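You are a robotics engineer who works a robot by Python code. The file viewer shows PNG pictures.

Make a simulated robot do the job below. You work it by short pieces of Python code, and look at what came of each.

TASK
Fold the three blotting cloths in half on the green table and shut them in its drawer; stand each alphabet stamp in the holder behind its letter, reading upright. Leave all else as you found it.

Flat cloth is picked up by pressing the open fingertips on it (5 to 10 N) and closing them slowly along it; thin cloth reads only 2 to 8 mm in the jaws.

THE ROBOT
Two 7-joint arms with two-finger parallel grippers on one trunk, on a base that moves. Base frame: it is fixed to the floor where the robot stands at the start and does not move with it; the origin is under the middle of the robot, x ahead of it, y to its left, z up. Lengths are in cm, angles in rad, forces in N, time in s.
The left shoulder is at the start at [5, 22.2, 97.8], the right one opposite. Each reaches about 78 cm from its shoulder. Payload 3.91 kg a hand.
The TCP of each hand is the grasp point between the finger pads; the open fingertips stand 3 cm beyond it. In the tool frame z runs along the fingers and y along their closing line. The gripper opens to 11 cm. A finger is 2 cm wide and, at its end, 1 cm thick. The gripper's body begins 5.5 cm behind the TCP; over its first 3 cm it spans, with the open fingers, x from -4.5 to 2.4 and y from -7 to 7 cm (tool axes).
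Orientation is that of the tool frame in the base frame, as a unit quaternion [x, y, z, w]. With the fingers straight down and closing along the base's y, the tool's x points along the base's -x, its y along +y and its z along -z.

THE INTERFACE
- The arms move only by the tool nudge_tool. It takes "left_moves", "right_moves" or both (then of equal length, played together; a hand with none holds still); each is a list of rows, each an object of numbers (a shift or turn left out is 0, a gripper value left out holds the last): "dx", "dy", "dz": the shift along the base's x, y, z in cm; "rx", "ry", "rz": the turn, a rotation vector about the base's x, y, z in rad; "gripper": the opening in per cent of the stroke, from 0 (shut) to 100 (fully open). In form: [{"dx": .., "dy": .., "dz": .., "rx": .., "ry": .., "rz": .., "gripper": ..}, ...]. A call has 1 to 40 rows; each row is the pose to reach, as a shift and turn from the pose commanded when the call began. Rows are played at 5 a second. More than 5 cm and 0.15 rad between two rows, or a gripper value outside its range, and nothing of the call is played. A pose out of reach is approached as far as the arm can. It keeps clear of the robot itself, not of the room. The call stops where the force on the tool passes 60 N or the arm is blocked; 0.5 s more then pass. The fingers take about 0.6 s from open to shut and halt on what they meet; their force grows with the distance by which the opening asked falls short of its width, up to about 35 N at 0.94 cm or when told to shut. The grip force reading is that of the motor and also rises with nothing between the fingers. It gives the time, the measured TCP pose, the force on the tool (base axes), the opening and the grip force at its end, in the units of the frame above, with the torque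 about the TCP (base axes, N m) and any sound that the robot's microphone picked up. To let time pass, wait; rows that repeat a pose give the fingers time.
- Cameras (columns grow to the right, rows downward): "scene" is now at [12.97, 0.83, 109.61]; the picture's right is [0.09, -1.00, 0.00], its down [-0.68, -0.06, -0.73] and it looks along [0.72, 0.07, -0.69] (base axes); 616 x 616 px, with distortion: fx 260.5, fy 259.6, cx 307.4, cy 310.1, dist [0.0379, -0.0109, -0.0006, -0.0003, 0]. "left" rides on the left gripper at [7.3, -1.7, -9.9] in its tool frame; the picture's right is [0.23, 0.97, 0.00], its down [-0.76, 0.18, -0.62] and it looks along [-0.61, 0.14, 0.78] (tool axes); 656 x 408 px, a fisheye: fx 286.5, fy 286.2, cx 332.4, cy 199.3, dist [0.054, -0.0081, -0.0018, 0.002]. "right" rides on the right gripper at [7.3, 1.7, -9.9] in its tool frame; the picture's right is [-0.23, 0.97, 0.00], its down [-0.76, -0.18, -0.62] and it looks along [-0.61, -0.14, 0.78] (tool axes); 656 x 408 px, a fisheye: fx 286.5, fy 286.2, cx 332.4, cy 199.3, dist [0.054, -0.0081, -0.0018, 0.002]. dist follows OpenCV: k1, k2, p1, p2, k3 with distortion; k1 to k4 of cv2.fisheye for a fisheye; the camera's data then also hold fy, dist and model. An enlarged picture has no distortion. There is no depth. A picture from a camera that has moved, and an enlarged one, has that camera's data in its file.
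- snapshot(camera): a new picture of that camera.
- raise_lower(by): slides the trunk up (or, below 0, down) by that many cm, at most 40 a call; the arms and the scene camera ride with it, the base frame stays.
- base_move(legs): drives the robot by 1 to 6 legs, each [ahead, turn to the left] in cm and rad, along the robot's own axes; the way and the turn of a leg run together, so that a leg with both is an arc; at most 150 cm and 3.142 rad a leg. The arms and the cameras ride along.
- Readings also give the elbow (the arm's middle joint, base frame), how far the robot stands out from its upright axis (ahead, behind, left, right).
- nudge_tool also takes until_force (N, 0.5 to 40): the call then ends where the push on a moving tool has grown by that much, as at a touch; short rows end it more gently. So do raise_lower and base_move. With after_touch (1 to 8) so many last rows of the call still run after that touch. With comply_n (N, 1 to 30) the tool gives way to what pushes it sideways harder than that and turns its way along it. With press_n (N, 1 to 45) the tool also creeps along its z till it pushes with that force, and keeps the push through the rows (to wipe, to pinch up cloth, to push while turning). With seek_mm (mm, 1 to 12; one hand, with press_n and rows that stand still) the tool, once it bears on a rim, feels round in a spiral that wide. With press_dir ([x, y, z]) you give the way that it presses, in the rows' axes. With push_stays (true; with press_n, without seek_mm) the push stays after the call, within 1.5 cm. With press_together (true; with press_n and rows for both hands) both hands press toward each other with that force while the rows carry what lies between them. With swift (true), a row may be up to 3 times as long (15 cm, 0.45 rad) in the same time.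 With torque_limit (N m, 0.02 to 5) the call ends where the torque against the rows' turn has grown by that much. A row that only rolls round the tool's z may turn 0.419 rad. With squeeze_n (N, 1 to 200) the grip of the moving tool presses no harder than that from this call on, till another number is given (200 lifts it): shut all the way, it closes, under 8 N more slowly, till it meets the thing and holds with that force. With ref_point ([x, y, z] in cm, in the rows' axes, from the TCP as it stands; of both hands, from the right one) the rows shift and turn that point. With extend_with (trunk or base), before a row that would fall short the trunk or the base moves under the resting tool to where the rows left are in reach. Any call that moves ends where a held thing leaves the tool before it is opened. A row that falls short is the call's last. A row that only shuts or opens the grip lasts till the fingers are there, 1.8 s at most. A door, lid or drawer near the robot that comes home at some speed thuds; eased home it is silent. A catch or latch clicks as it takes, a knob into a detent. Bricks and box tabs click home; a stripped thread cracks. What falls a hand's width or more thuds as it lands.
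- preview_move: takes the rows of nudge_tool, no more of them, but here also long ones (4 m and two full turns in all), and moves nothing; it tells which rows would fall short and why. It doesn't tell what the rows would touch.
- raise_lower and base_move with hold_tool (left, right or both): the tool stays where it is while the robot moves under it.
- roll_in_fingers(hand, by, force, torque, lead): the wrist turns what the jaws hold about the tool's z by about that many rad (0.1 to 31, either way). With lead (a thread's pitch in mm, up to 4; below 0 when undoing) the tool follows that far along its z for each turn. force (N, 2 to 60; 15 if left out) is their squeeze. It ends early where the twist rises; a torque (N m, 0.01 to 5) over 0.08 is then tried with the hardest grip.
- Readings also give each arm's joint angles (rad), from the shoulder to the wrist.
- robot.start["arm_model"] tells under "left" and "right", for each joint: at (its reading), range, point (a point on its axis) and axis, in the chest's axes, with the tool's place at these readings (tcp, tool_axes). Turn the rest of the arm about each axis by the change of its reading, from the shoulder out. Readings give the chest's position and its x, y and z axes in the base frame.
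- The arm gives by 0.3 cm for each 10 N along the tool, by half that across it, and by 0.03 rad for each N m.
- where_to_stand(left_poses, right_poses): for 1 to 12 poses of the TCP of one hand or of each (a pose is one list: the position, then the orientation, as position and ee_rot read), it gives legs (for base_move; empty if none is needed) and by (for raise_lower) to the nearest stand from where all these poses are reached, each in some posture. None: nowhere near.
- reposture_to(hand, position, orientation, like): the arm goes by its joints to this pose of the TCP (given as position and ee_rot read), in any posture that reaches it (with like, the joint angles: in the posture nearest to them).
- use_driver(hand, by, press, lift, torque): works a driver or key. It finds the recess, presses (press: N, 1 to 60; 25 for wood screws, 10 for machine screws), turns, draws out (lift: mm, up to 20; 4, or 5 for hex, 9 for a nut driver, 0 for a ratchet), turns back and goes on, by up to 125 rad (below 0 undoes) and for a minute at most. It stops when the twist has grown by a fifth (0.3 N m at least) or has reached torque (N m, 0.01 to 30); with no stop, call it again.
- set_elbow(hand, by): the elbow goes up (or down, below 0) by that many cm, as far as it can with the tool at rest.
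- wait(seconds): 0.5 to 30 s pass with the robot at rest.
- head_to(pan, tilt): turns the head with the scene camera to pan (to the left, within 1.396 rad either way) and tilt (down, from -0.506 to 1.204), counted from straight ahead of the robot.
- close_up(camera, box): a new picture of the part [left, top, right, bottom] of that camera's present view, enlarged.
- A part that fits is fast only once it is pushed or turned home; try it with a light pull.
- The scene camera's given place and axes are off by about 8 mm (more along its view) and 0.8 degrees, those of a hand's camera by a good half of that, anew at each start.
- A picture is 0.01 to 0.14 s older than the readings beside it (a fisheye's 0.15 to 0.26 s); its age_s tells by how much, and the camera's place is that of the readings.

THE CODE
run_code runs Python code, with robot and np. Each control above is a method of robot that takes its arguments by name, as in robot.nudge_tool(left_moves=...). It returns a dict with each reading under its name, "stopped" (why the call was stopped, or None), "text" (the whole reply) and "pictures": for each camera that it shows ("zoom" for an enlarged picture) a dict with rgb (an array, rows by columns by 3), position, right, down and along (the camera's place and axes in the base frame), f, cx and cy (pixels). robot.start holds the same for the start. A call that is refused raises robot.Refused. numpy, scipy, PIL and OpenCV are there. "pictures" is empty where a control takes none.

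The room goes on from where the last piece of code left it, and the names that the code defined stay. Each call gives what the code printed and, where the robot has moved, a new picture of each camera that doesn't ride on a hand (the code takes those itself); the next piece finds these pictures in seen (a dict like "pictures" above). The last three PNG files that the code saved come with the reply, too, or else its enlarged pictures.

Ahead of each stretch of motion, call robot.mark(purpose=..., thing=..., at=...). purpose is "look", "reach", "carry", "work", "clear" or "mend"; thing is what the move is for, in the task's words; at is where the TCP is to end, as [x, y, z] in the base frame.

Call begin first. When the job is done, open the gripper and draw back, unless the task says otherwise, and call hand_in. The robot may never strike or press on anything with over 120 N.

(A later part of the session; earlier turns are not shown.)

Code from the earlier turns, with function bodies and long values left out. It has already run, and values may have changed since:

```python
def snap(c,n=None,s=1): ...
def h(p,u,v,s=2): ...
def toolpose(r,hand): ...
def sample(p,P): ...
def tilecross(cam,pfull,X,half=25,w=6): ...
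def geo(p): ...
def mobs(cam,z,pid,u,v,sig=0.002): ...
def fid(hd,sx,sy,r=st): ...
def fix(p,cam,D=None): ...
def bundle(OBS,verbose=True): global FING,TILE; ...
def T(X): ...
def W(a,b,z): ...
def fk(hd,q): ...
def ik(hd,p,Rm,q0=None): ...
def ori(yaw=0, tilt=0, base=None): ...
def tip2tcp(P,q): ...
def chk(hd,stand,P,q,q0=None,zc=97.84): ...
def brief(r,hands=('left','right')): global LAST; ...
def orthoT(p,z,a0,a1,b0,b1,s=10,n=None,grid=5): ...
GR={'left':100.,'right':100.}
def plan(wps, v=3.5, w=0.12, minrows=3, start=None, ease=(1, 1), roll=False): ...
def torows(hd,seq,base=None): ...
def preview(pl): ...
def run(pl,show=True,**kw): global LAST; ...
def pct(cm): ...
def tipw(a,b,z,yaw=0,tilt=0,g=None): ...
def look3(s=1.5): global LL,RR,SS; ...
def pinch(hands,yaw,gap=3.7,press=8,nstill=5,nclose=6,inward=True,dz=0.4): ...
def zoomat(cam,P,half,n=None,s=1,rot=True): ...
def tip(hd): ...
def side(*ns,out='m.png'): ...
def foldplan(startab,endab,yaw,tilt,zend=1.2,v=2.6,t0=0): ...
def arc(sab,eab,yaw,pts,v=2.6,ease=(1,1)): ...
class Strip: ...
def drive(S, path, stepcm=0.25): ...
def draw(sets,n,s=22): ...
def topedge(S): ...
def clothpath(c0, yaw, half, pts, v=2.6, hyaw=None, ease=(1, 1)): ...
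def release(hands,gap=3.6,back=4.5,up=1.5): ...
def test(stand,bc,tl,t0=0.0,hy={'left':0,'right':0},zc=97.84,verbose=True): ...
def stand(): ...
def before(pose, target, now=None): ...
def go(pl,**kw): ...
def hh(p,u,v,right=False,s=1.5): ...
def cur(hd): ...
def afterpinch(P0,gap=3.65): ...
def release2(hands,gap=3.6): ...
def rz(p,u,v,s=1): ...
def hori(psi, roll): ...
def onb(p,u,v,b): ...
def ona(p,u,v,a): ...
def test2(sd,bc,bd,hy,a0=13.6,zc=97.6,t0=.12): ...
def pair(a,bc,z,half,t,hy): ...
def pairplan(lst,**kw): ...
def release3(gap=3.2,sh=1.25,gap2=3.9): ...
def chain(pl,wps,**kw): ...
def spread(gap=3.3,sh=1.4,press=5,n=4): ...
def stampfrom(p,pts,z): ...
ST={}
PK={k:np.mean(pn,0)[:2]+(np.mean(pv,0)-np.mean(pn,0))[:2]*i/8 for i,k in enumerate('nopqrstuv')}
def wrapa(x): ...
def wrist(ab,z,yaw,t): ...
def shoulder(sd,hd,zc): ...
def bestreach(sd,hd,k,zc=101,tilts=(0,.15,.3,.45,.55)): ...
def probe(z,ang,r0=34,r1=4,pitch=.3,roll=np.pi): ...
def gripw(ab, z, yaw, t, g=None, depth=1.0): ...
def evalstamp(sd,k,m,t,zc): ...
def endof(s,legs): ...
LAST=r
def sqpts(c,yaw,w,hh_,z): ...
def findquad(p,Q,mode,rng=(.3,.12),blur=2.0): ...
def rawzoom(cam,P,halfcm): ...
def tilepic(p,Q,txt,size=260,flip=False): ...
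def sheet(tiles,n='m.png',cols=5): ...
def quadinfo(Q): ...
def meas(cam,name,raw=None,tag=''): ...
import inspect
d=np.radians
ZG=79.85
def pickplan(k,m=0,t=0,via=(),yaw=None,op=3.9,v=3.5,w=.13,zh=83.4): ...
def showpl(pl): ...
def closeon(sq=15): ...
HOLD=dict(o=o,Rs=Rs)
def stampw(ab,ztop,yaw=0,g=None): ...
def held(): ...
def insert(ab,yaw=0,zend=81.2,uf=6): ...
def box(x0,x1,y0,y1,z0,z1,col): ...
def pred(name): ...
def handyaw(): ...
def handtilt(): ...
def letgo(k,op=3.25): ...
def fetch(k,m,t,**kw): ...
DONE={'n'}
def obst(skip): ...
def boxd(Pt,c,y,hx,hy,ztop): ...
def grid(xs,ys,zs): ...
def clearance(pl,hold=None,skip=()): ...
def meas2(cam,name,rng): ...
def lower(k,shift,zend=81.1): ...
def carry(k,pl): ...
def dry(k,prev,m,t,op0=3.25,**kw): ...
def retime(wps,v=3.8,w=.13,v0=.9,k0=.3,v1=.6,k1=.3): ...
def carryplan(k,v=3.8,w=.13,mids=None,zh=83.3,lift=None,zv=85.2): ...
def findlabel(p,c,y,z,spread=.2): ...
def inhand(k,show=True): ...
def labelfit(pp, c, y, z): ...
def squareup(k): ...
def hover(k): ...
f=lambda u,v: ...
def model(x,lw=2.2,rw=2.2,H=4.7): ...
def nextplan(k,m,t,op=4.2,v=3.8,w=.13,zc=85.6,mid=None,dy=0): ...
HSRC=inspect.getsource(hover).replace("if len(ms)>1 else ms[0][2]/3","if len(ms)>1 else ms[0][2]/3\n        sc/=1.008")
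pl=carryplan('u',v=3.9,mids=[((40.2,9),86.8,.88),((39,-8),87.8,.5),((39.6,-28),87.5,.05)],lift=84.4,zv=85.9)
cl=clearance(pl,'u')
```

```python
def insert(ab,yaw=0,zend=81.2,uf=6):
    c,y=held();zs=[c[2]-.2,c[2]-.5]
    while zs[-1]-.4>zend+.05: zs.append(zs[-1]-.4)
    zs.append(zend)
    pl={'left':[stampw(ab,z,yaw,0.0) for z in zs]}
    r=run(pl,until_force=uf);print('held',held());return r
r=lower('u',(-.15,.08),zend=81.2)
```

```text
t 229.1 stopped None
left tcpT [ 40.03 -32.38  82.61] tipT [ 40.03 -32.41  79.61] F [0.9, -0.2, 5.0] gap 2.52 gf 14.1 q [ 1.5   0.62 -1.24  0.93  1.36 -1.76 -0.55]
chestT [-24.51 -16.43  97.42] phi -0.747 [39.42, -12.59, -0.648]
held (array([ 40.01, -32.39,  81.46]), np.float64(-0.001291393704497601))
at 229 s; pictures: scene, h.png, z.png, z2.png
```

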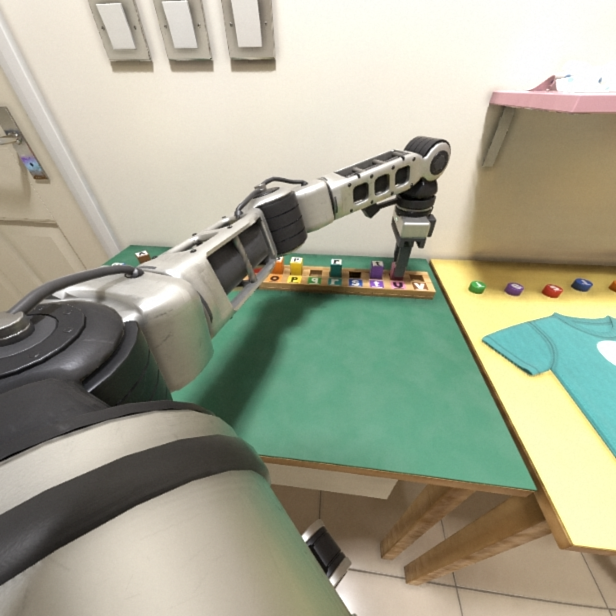

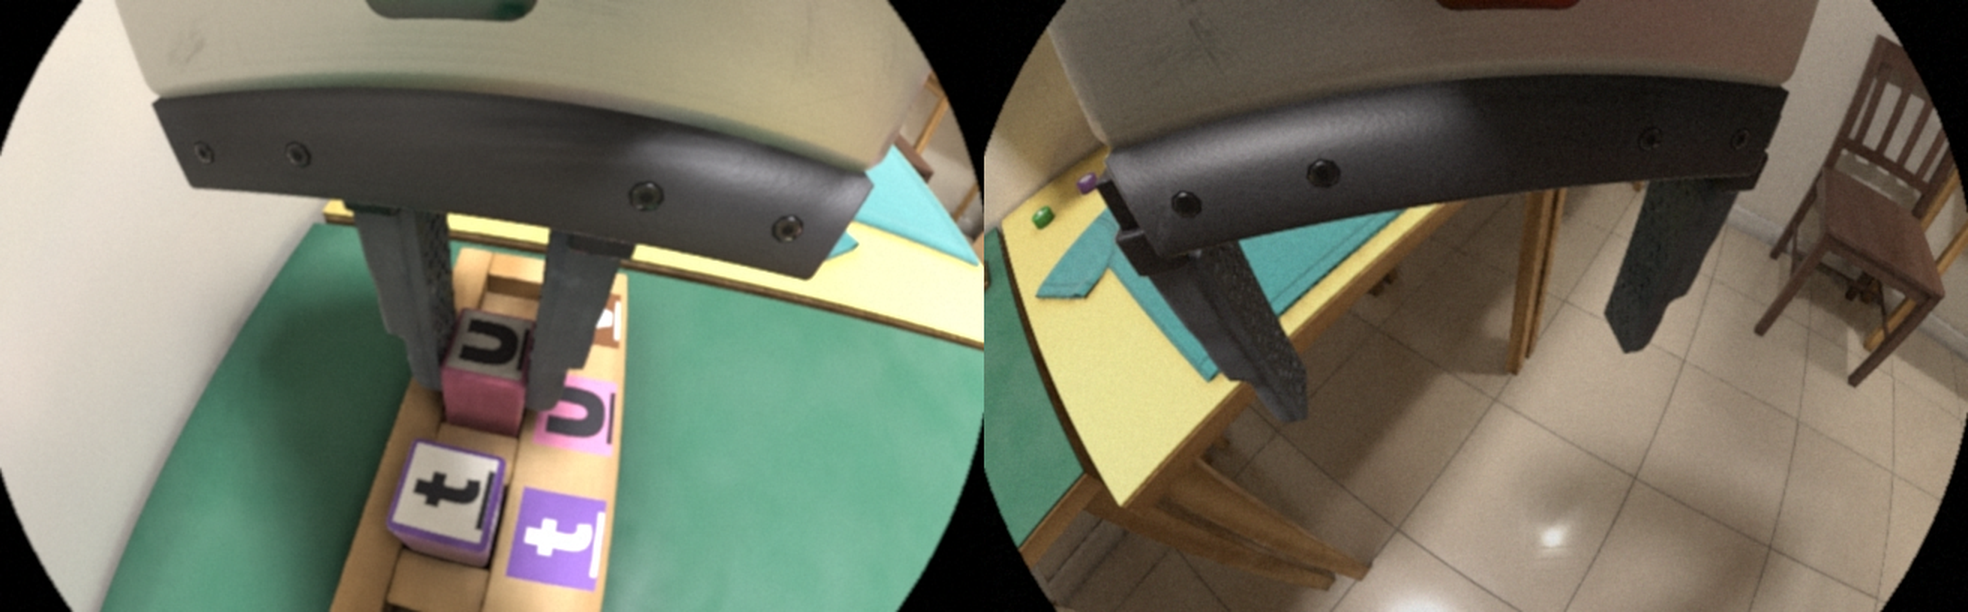

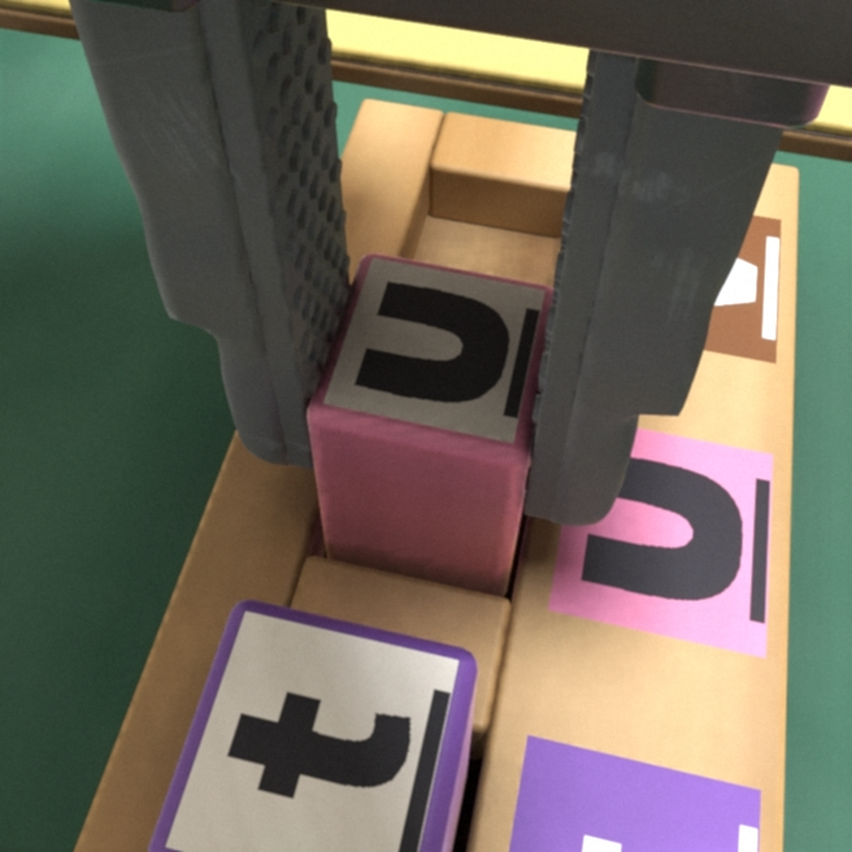

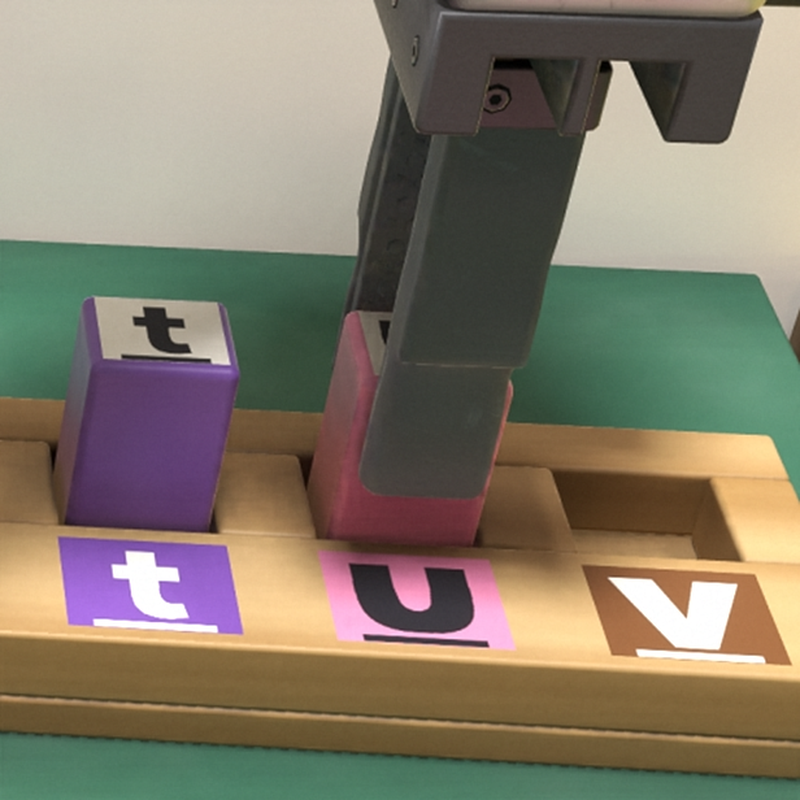

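```python
DONE.add('u')
dry('q','u',0,0,v=4,zc=85.4)
letgo('u');fetch('q',0,0,v=4,zc=85.4);squareup('q')
meas('scene','Hu')
for k in 'vs': meas('left','S'+k);meas('scene','S'+k)
```

```text
[ 40.03 -32.41  80.8 ] -1.57 29.5
[ 40.03 -32.41  82.48] -1.57 29.5
[ 39.78 -30.56  83.76] -1.62 33.2
[ 39.33 -27.27  84.37] -1.66 37.8
[ 38.8  -23.33  84.4 ] -1.74 38.2
[ 38.27 -19.39  84.4 ] -1.82 38.2
[ 37.74 -15.44  84.4 ] -1.9 38.2
[ 37.2 -11.5  84.4] -1.98 38.2
[36.67 -7.56 84.4 ] -2.06 38.2
[36.14 -3.61 84.4 ] -2.14 38.2
[35.61  0.33 84.4 ] -2.22 38.2
[35.08  4.28 84.4 ] -2.3 38.2
[34.55  8.22 84.4 ] -2.38 38.2
[34.02 12.16 84.4 ] -2.46 38.2
[33.48 16.11 84.4 ] -2.55 38.2
[32.96 20.01 84.07] -2.6 38.2
[32.58 22.79 83.04] -2.64 38.2
[32.5  23.41 81.37] -2.66 38.2
[32.5  23.41 80.14] -2.66 38.2
[32.5  23.41 79.35] -2.66 38.2
[32.5  23.41 78.85] -2.66 38.2
{'holder': (np.float64(1.79), 0), 't': (np.float64(2.19), 2), 's': (np.float64(2.87), 20), 'r': (np.float64(2.94), 5), 'p': (np.float64(2.95), 8), 'o': (np.float64(2.95), 10), 'n': (np.float64(2.95), 10)} (np.float64(0.84), 20) (np.float64(0.24), 0)
every row is in reach
t 229.7 stopped None
left tcpT [ 40.03 -32.38  82.37] tipT [ 40.03 -32.41  79.37] F [0.5, -0.1, 0.8] gap 3.21 gf 0.0 q [ 1.5   0.62 -1.24  0.93  1.36 -1.76 -0.55]
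chestT [-24.49 -16.43  97.41] phi -0.748 [39.42, -12.59, -0.648]
t 234.4 stopped None
left tcpT [32.48 23.44 81.89] tipT [32.49 23.42 78.89] F [0.2, 2.8, 2.8] gap 4.16 gf 0.1 q [ 1.46  2.07 -1.41  1.43  1.62 -1.63 -2.54]
chestT [-24.49 -16.43  97.23] phi -0.748 [39.41, -12.59, -0.648]
label [32.68 23.76] -152.5 2.19 2.15 [ 4.3 14.2  0.5 22.6] in tool [ 0.34 -0.2   1.19]
t 235.5 stopped None
left tcpT [32.46 23.41 81.89] tipT [32.47 23.41 78.89] F [1.3, 1.5, 2.8] gap 2.52 gf 12.7 q [ 1.45  2.07 -1.41  1.43  1.62 -1.63 -2.54]
chestT [-24.48 -16.43  97.23] phi -0.748 [39.42, -12.59, -0.648]
label [32.86 23.4 ] -152.7 2.19 2.13 [2.9 0.2 1.  0.3] in tool [0.34 0.19 1.19]
held (array([32.86, 23.4 , 80.7 ]), np.float64(-2.664887243731674)) hand yaw -152.1040157228077
scene  Hu [ 39.95 -32.49] -0.0 2.34 2.06 [np.float64(9.9), np.float64(15.0), np.float64(14.0), np.float64(11.3)]
Sv not in view
scene  Sv [40.3  28.37] -136.9 2.27 2.05 [np.float64(1.4), np.float64(15.6), np.float64(1.7), np.float64(0.4)]
left  Ss [34.65 31.16] 91.5 2.21 2.21 [np.float64(27.8), np.float64(29.1), np.float64(30.7), np.float64(26.7)]
scene  Ss [34.35 30.74] 91.4 2.25 2.23 [np.float64(5.8), np.float64(5.5), np.float64(13.4), np.float64(16.5)]
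at 236 s; pictures: scene, m0.png, h.png, m.png
```

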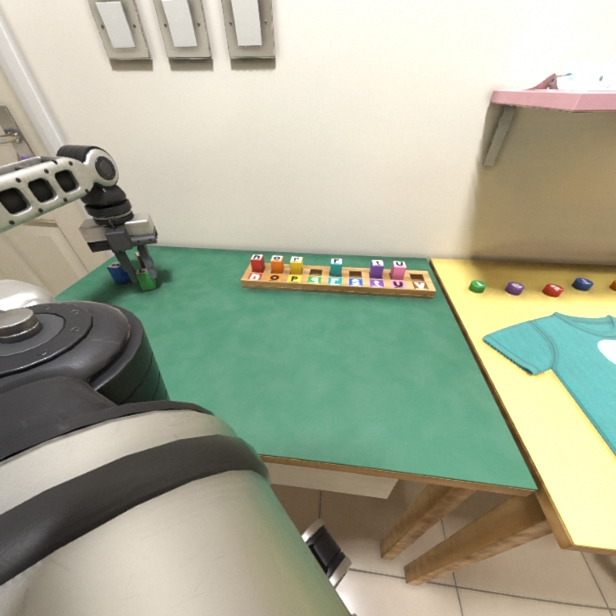

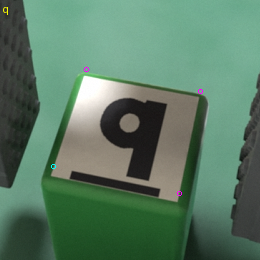

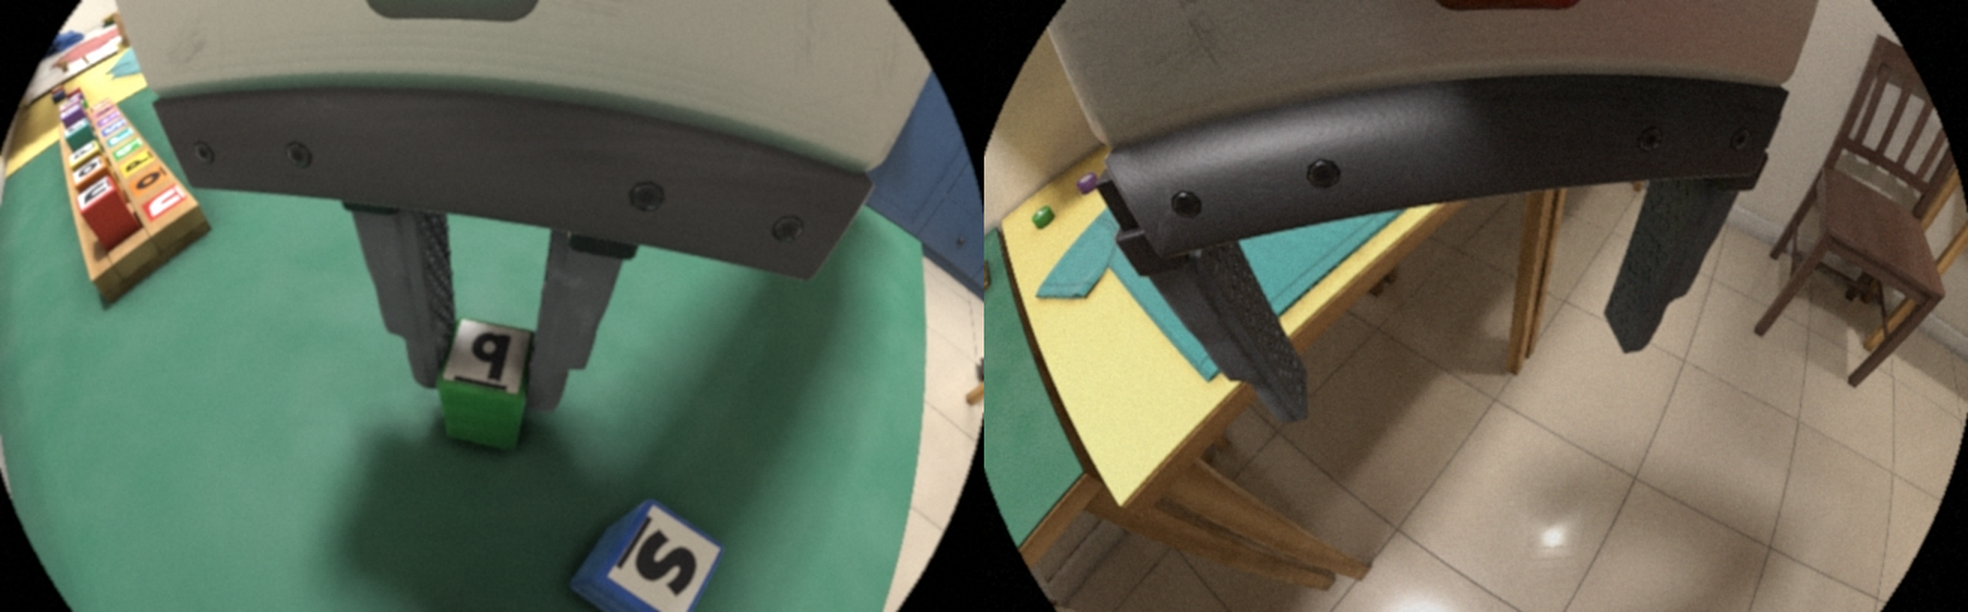

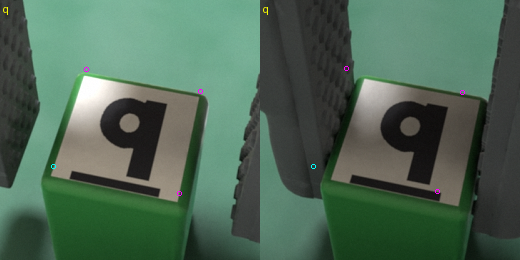

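```python
p,q=toolpose(LAST,'left');ST['q']=(T(p+q.apply([.5,0,1.2]))[:2],d(-152.2))
o,Rs,mm=inhand('q');HOLD.update(o=o,Rs=Rs);squareup('q');mm['tile'].save('m.png')
pl=carryplan('q',v=3.9,w=.14,mids=[((33,18.5),85.0,.86),((34.5,2),87.0,.45),((38.8,-11.5),87.4,.06)],lift=83.6,zv=86.2);showpl(pl);cl=clearance(pl,'q');print(cl);print(preview(pl))
```

```text
label [32.82 23.81] -152.2 2.2 2.2 [12.2 11.9 14.9 16.7] in tool [ 0.5  -0.18  1.19]
[32.47 23.41 80.07] -2.65 0.0
[32.51 22.85 81.7 ] -2.61 0.0
[32.62 21.02 82.61] -2.47 0.0
[32.76 18.86 83.04] -2.34 0.0
[32.92 16.8  83.41] -2.2 0.0
[33.1  14.72 83.76] -2.07 0.0
[33.31 12.62 84.08] -1.93 0.0
[33.54 10.52 84.37] -1.8 0.0
[33.79  8.43 84.63] -1.66 0.0
[34.07  6.37 84.84] -1.52 0.0
[34.37  4.36 85.02] -1.39 0.0
[34.7   2.43 85.15] -1.25 0.0
[35.06  0.58 85.24] -1.12 0.0
[35.48 -1.15 85.32] -0.98 0.0
[35.95 -2.8  85.39] -0.85 0.0
[36.49 -4.41 85.46] -0.71 0.0
[37.08 -6.03 85.51] -0.58 0.0
[37.74 -7.68 85.55] -0.44 0.0
[38.47 -9.41 85.58] -0.3 0.0
[ 39.26 -11.26  85.59] -0.17 0.0
[ 40.51 -13.67  84.78] -0.03 0.0
[ 40.62 -13.87  83.08] 0.0 0.0
[ 40.62 -13.87  82.15] 0.0 0.0
[ 40.62 -13.87  81.71] 0.0 0.0
[ 40.62 -13.87  81.49] 0.0 0.0
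{'holder': (np.float64(0.5), 24), 'p': (np.float64(0.9), 24), 'o': (np.float64(1.23), 17), 'r': (np.float64(1.27), 24), 'n': (np.float64(2.13), 14), 's': (np.float64(3.39), 0)}
every row is in reach
at 236 s; pictures: scene, h.png, m.png
```

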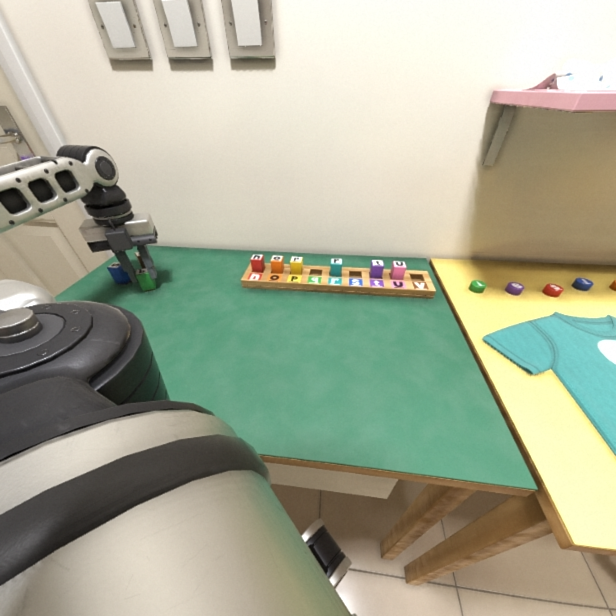

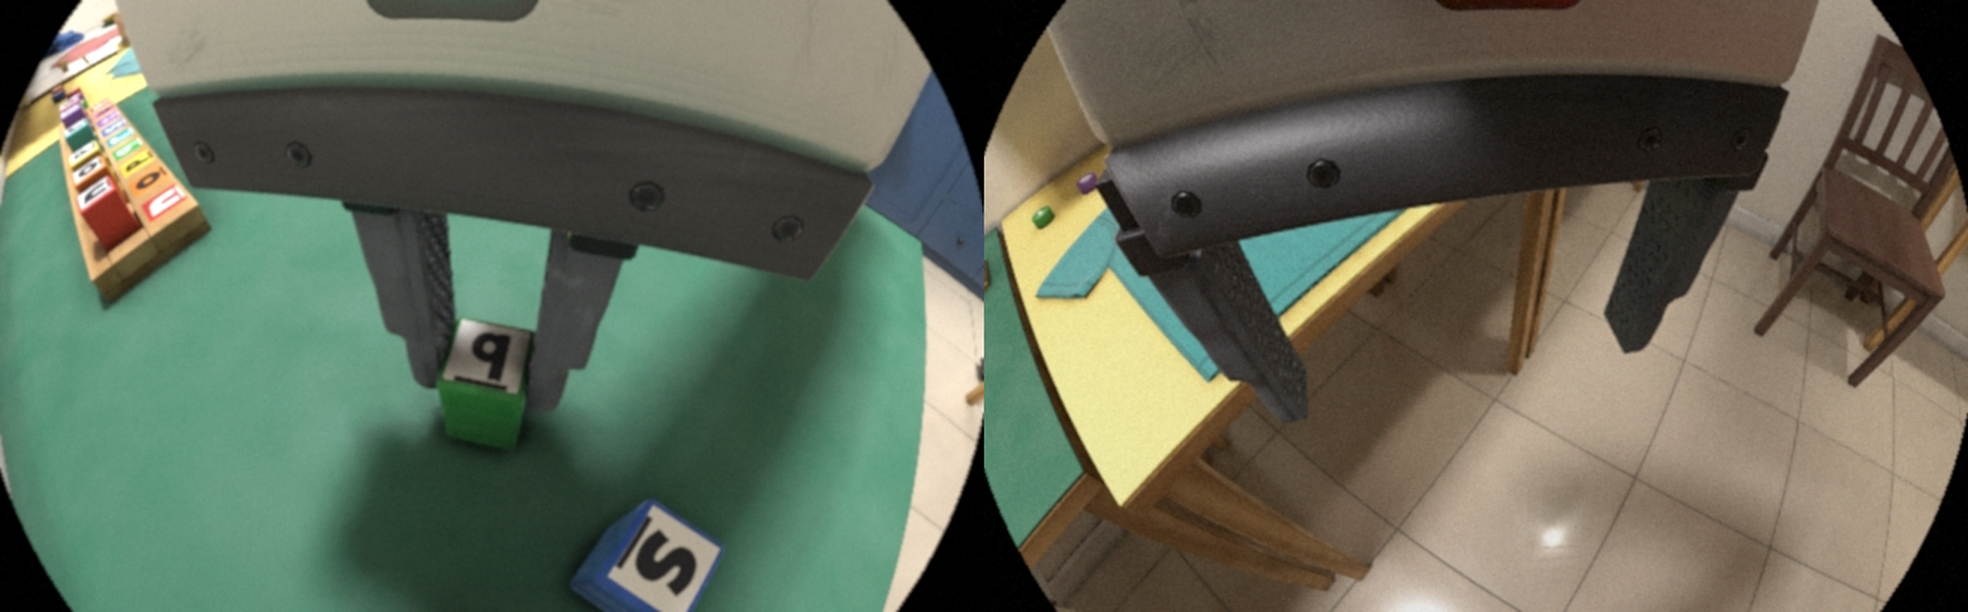

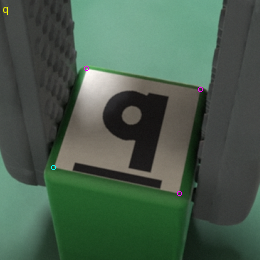

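```python
def camfix():
    p,q=toolpose(LAST,'left');raw=snap('left');cc=q.inv().apply(np.array(raw['position'])-p);print('cam in tool',cc)
    HOLD['o']=HOLD['o']-(cc-np.array([7.33,-1.61,-9.81]));print('o',HOLD['o'])
camfix()
PK0={k:v.copy() for k,v in PK.items()}
PK['q']=PK0['q']+[-.08,.03]
pl=carryplan('q',v=3.9,w=.145,mids=[((33,18.5),85.0,.86),((34.5,2),87.0,.45),((38.8,-11.5),87.4,.06)],lift=83.6,zv=86.2);PK['q']=PK0['q'];cl=clearance(pl,'q');print(cl)
assert min(v[0] for k,v in cl.items() if k!='holder')>.8
sh=carry('q',pl)
z2=zoomat('scene',W(*PK['q'],80),30,'z2.png',1.5)
```

```text
cam in tool [ 7.4  -1.78 -9.82]
o [ 0.42 -0.02  1.21]
{'holder': (np.float64(0.5), 23), 'p': (np.float64(1.0), 19), 'r': (np.float64(1.13), 23), 'o': (np.float64(1.23), 16), 'n': (np.float64(2.14), 13), 's': (np.float64(3.39), 0)}
t 240.6 stopped None
left tcpT [ 40.52 -14.    84.47] tipT [ 40.53 -13.99  81.47] F [0.2, 0.9, 0.6] gap 2.52 gf 13.7 q [ 1.4   1.16 -1.11  1.38  1.44 -1.85  0.92]
chestT [-24.48 -16.43  97.19] phi -0.748 [39.42, -12.59, -0.648]
Lo off [-0.03  0.  ] yaw 0.0 3.0 2.58 True
Lp off [-0.04  0.01] yaw 0.0 3.0 2.58 True
Lq off [-0.05  0.02] yaw -0.0 2.99 2.57 True
Lr off [-0.06  0.03] yaw -0.0 2.99 2.56 True
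Ls off [-0.07  0.04] yaw -0.0 2.99 2.56 True
held [ 40.1  -14.01  83.26] -0.46 seen [ 40.18 -14.01] -0.46 2.21 2.21
n 5 scale 0.9902 off [-0.02  0.03] shift [-0.06 -0.01] by pose [ 0.02 -0.01] pose-plan [-0.03  0.05]
at 241 s; pictures: scene, z.png, m.png, z2.png
```

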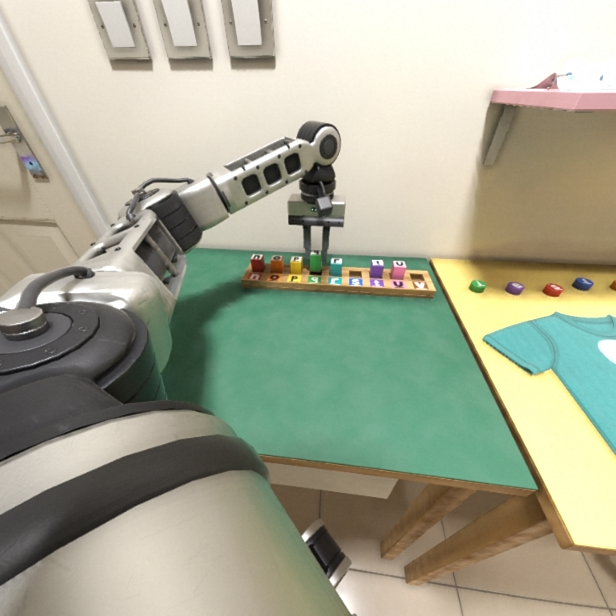

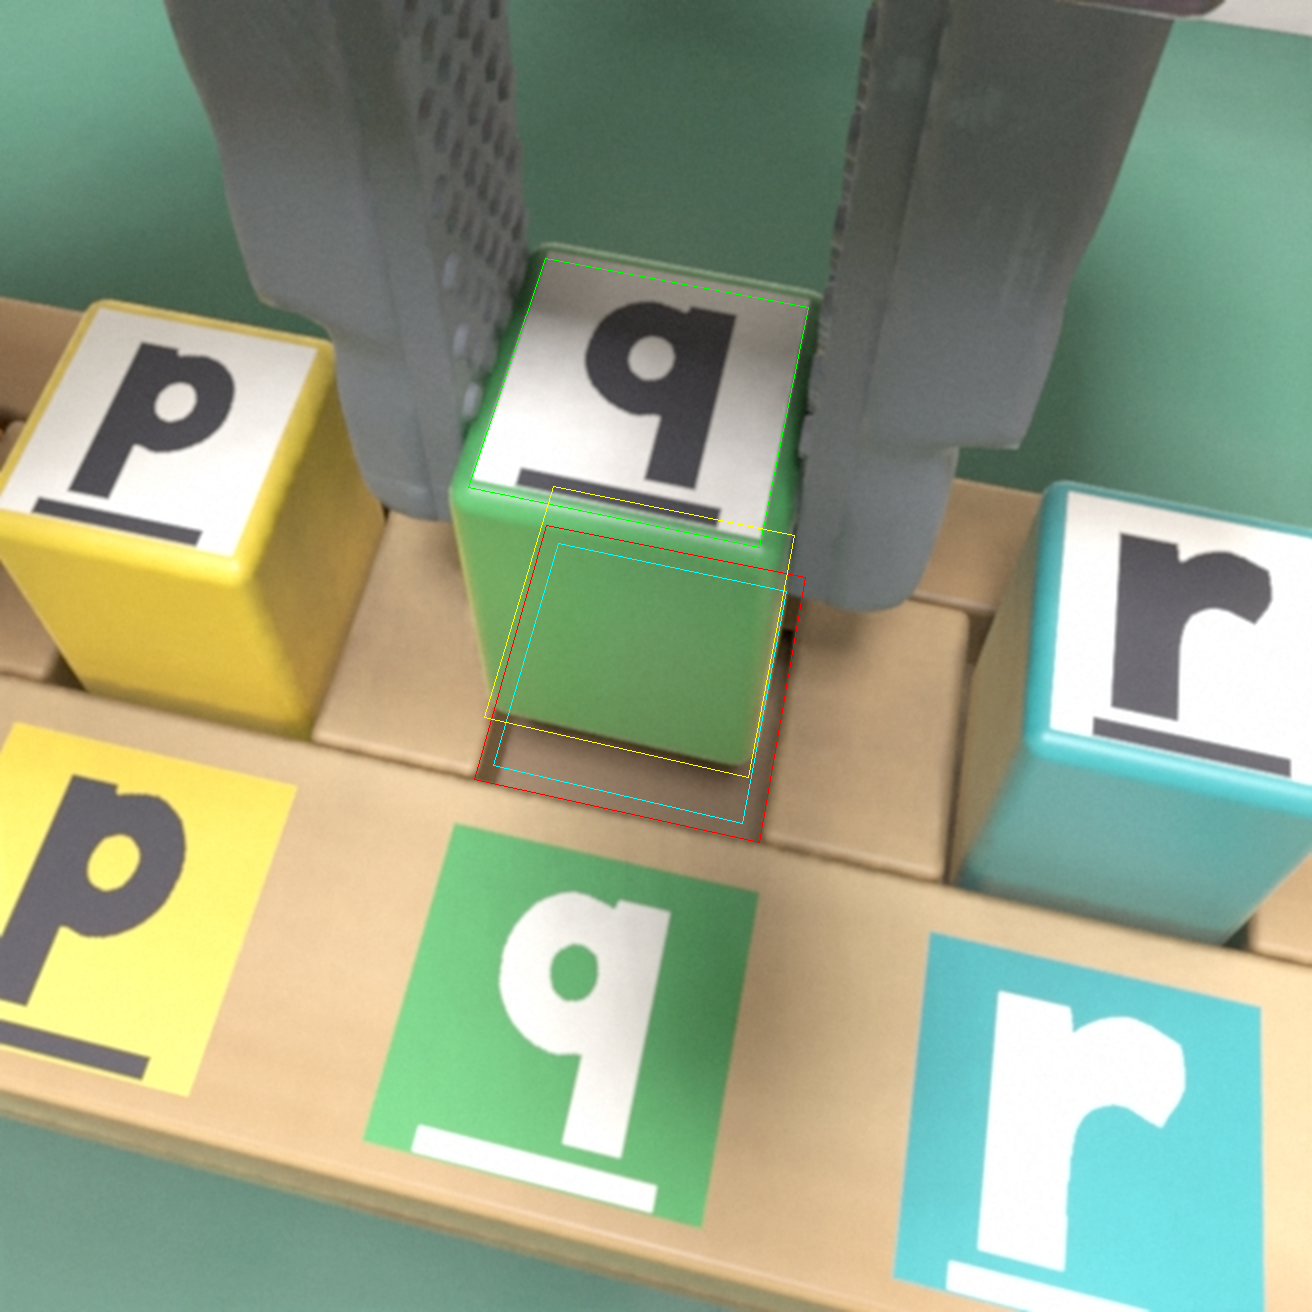

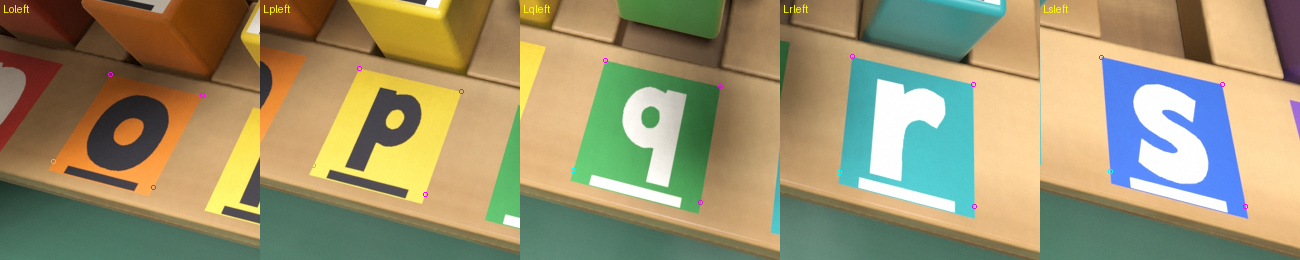

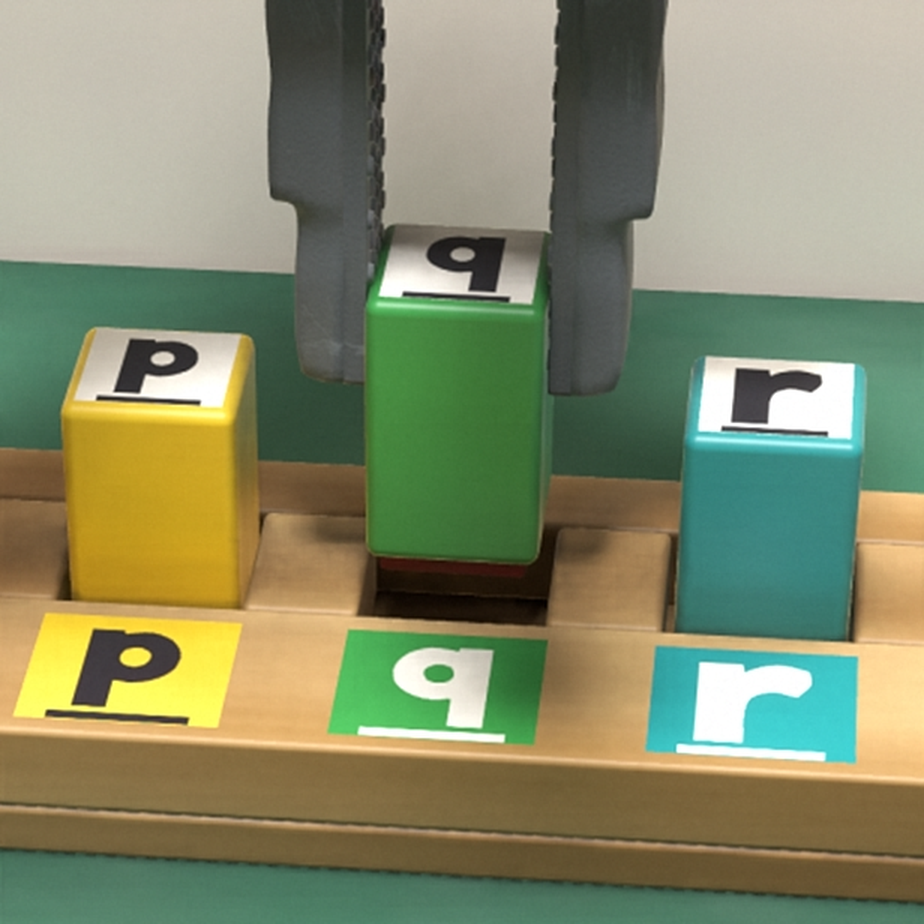

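```python
r=lower('q',(-.09,-.01),zend=81.2)
```

```text
t 242.2 stopped None
left tcpT [ 40.44 -14.02  82.66] tipT [ 40.43 -14.02  79.66] F [1.6, 1.6, 5.2] gap 2.52 gf 13.8 q [ 1.36  1.17 -1.12  1.38  1.44 -1.81  0.93]
chestT [-24.51 -16.44  97.2 ] phi -0.747 [39.41, -12.59, -0.648]
held (array([ 40.01, -14.04,  81.46]), np.float64(0.001998831550915181))
at 242 s; pictures: scene, h.png, z.png, z2.png
```

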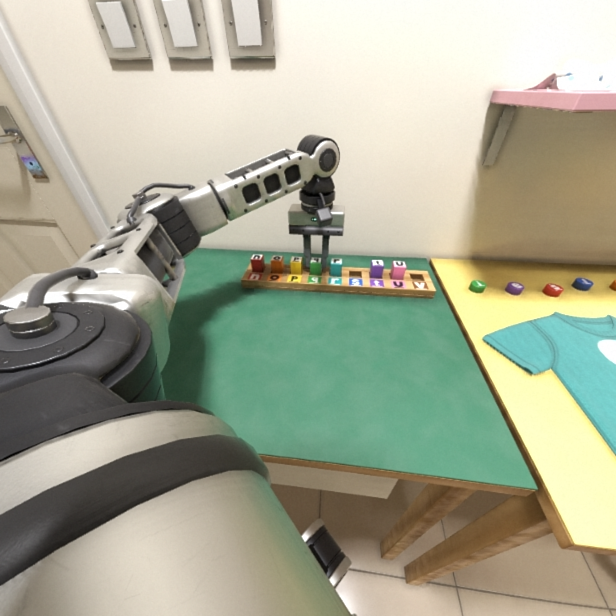

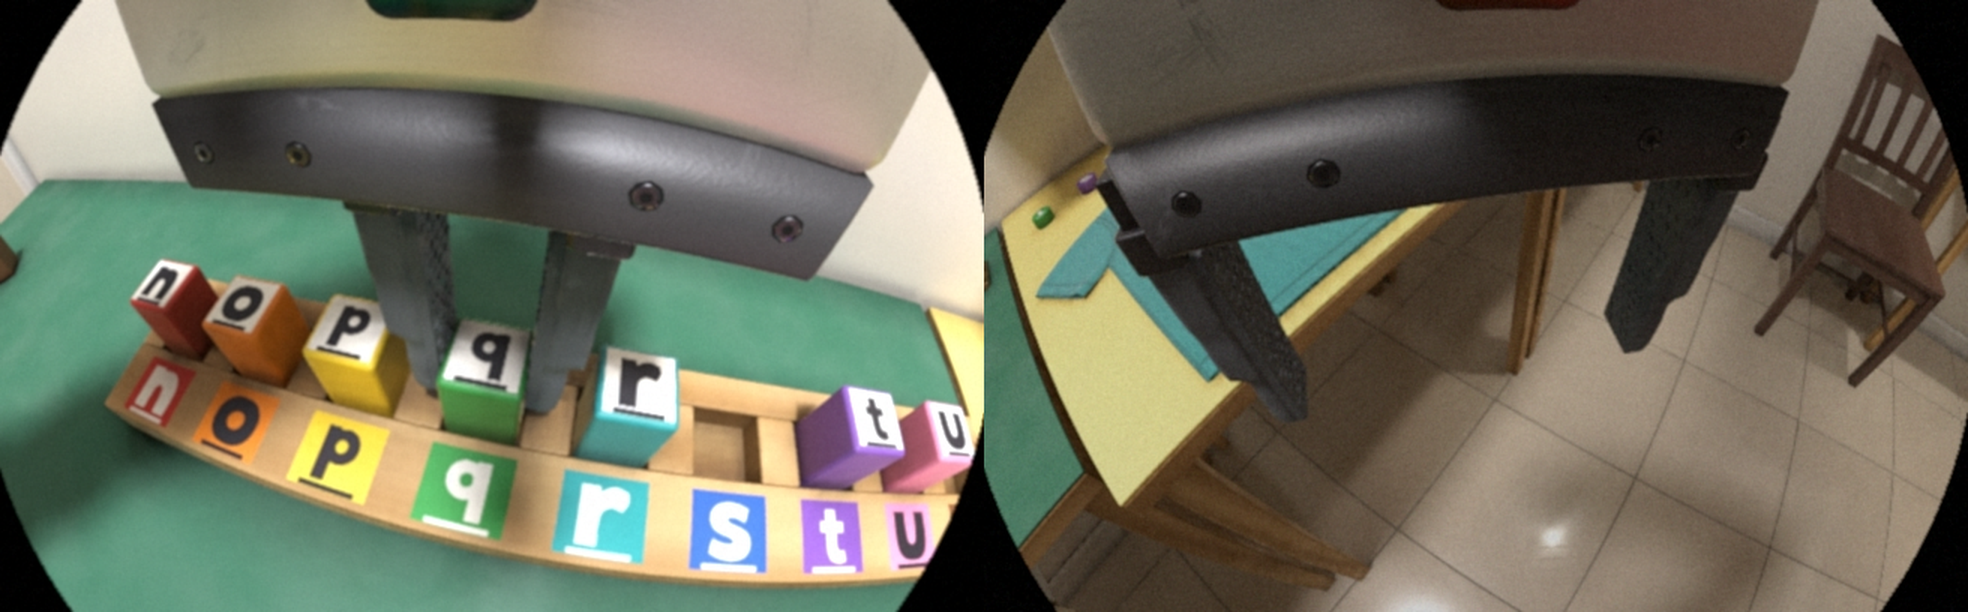

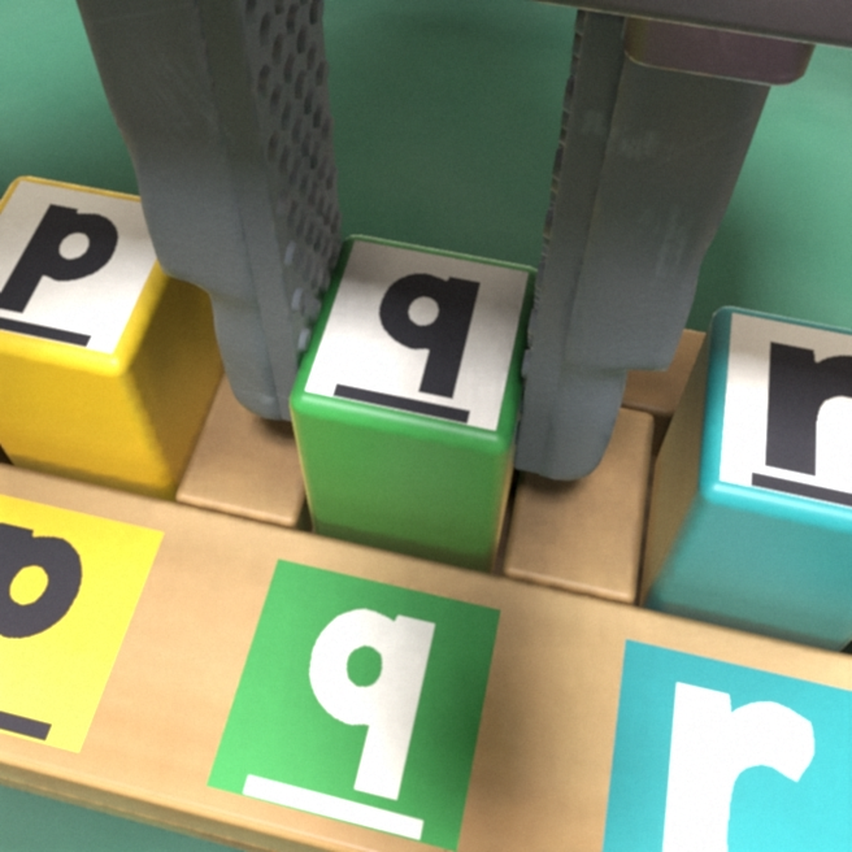

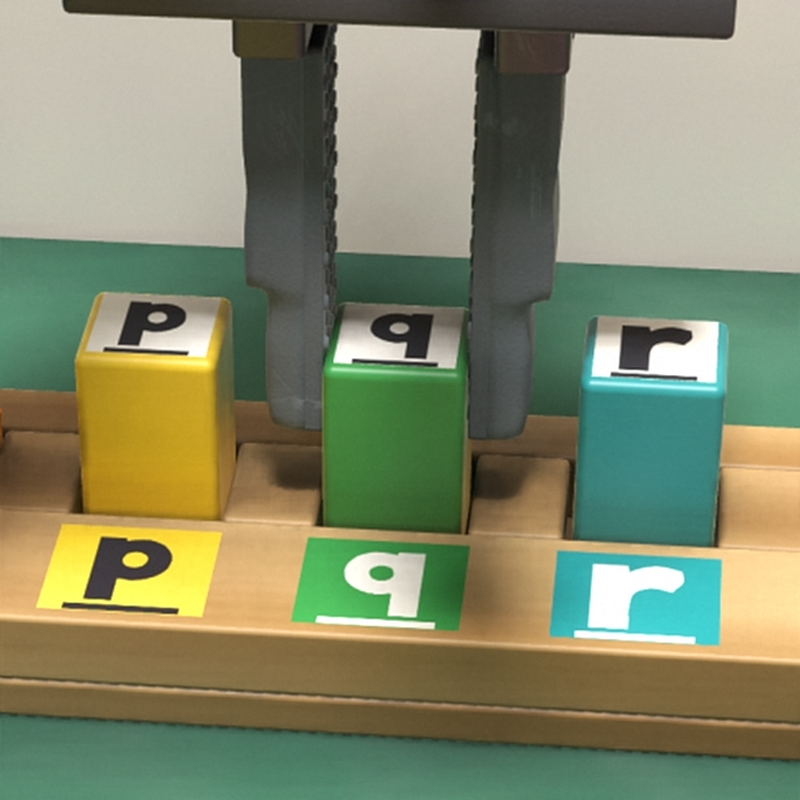

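```python
DONE.add('q');ST['s']=(np.array([34.56,30.86]),d(91.5))
dry('s','q',-1,0,op0=3.0,v=4,zc=85.4)
letgo('q',3.0);fetch('s',-1,0,v=4,zc=85.4);squareup('s')
meas('scene','Hq');meas('left','Sv');meas('scene','Sv')
```

```text
[ 40.43 -14.02  80.79] 0.0 27.3
[ 40.43 -14.02  82.37] 0.0 27.3
[ 40.23 -12.47  83.68] 0.0 31.2
[39.84 -9.49 84.31] 0.0 37.0
[39.35 -5.73 84.4 ] 0.01 38.2
[38.85 -1.95 84.4 ] 0.01 38.2
[38.35  1.83 84.4 ] 0.01 38.2
[37.86  5.62 84.4 ] 0.01 38.2
[37.36  9.4  84.4 ] 0.01 38.2
[36.87 13.18 84.4 ] 0.02 38.2
[36.38 16.96 84.4 ] 0.02 38.2
[35.88 20.74 84.4 ] 0.02 38.2
[35.39 24.53 84.4 ] 0.02 38.2
[34.91 28.16 83.9 ] 0.02 38.2
[34.6  30.53 82.8 ] 0.03 38.2
[34.56 30.86 81.18] 0.03 38.2
[34.56 30.86 80.06] 0.03 38.2
[34.56 30.86 79.33] 0.03 38.2
[34.56 30.86 78.85] 0.03 38.2
{'p': (np.float64(0.45), 0), 'r': (np.float64(0.48), 0), 'holder': (np.float64(1.83), 0), 'o': (np.float64(2.88), 3), 'n': (np.float64(2.95), 5), 'v': (np.float64(3.08), 18)} (np.float64(0.84), 18) (np.float64(0.2), 0)
every row is in reach
t 243.2 stopped None
left tcpT [ 40.44 -14.03  82.66] tipT [ 40.42 -14.02  79.66] F [1.7, 1.3, 0.9] gap 3.02 gf 0.0 q [ 1.36  1.17 -1.12  1.38  1.44 -1.81  0.93]
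chestT [-24.49 -16.43  97.19] phi -0.748 [39.41, -12.59, -0.648]
t 247.3 stopped None
left tcpT [34.55 30.94 81.59] tipT [34.54 30.92 78.59] F [1.8, 1.4, 1.2] gap 4.05 gf 0.1 q [ 1.37  1.96 -1.39  1.01  1.64 -1.61 -0.16]
chestT [-24.48 -16.43  97.15] phi -0.748 [39.41, -12.59, -0.648]
label [34.36 30.9 ] 91.6 2.23 2.16 [ 9.6  4.7 25.5 38.7] in tool [ 0.19 -0.04  0.89]
t 248.7 stopped None
left tcpT [34.56 30.89 81.61] tipT [34.55 30.87 78.61] F [1.3, 2.0, 0.6] gap 2.52 gf 12.8 q [ 1.37  1.96 -1.39  1.01  1.64 -1.61 -0.16]
chestT [-24.48 -16.43  97.15] phi -0.748 [39.42, -12.59, -0.648]
label [34.55 30.87] 91.5 2.2 2.21 [14.5 15.3 21.9 40. ] in tool [ 0.   -0.02  0.91]
held (array([34.55, 30.87, 80.7 ]), np.float64(1.5969762655748099)) hand yaw 1.8371259201439278
scene  Hq [ 39.94 -14.02] -0.0 2.2 2.24 [np.float64(10.4), np.float64(27.5), np.float64(15.1), np.float64(27.1)]
left  Sv [40.36 28.61] -129.2 2.38 2.47 [np.float64(0.2), np.float64(0.7), np.float64(0.4), np.float64(0.2)]
scene  Sv [40.3  28.42] -134.2 2.2 2.05 [np.float64(7.9), np.float64(22.4), np.float64(14.8), np.float64(28.6)]
at 249 s; pictures: scene, m0.png, h.png, m.png
```

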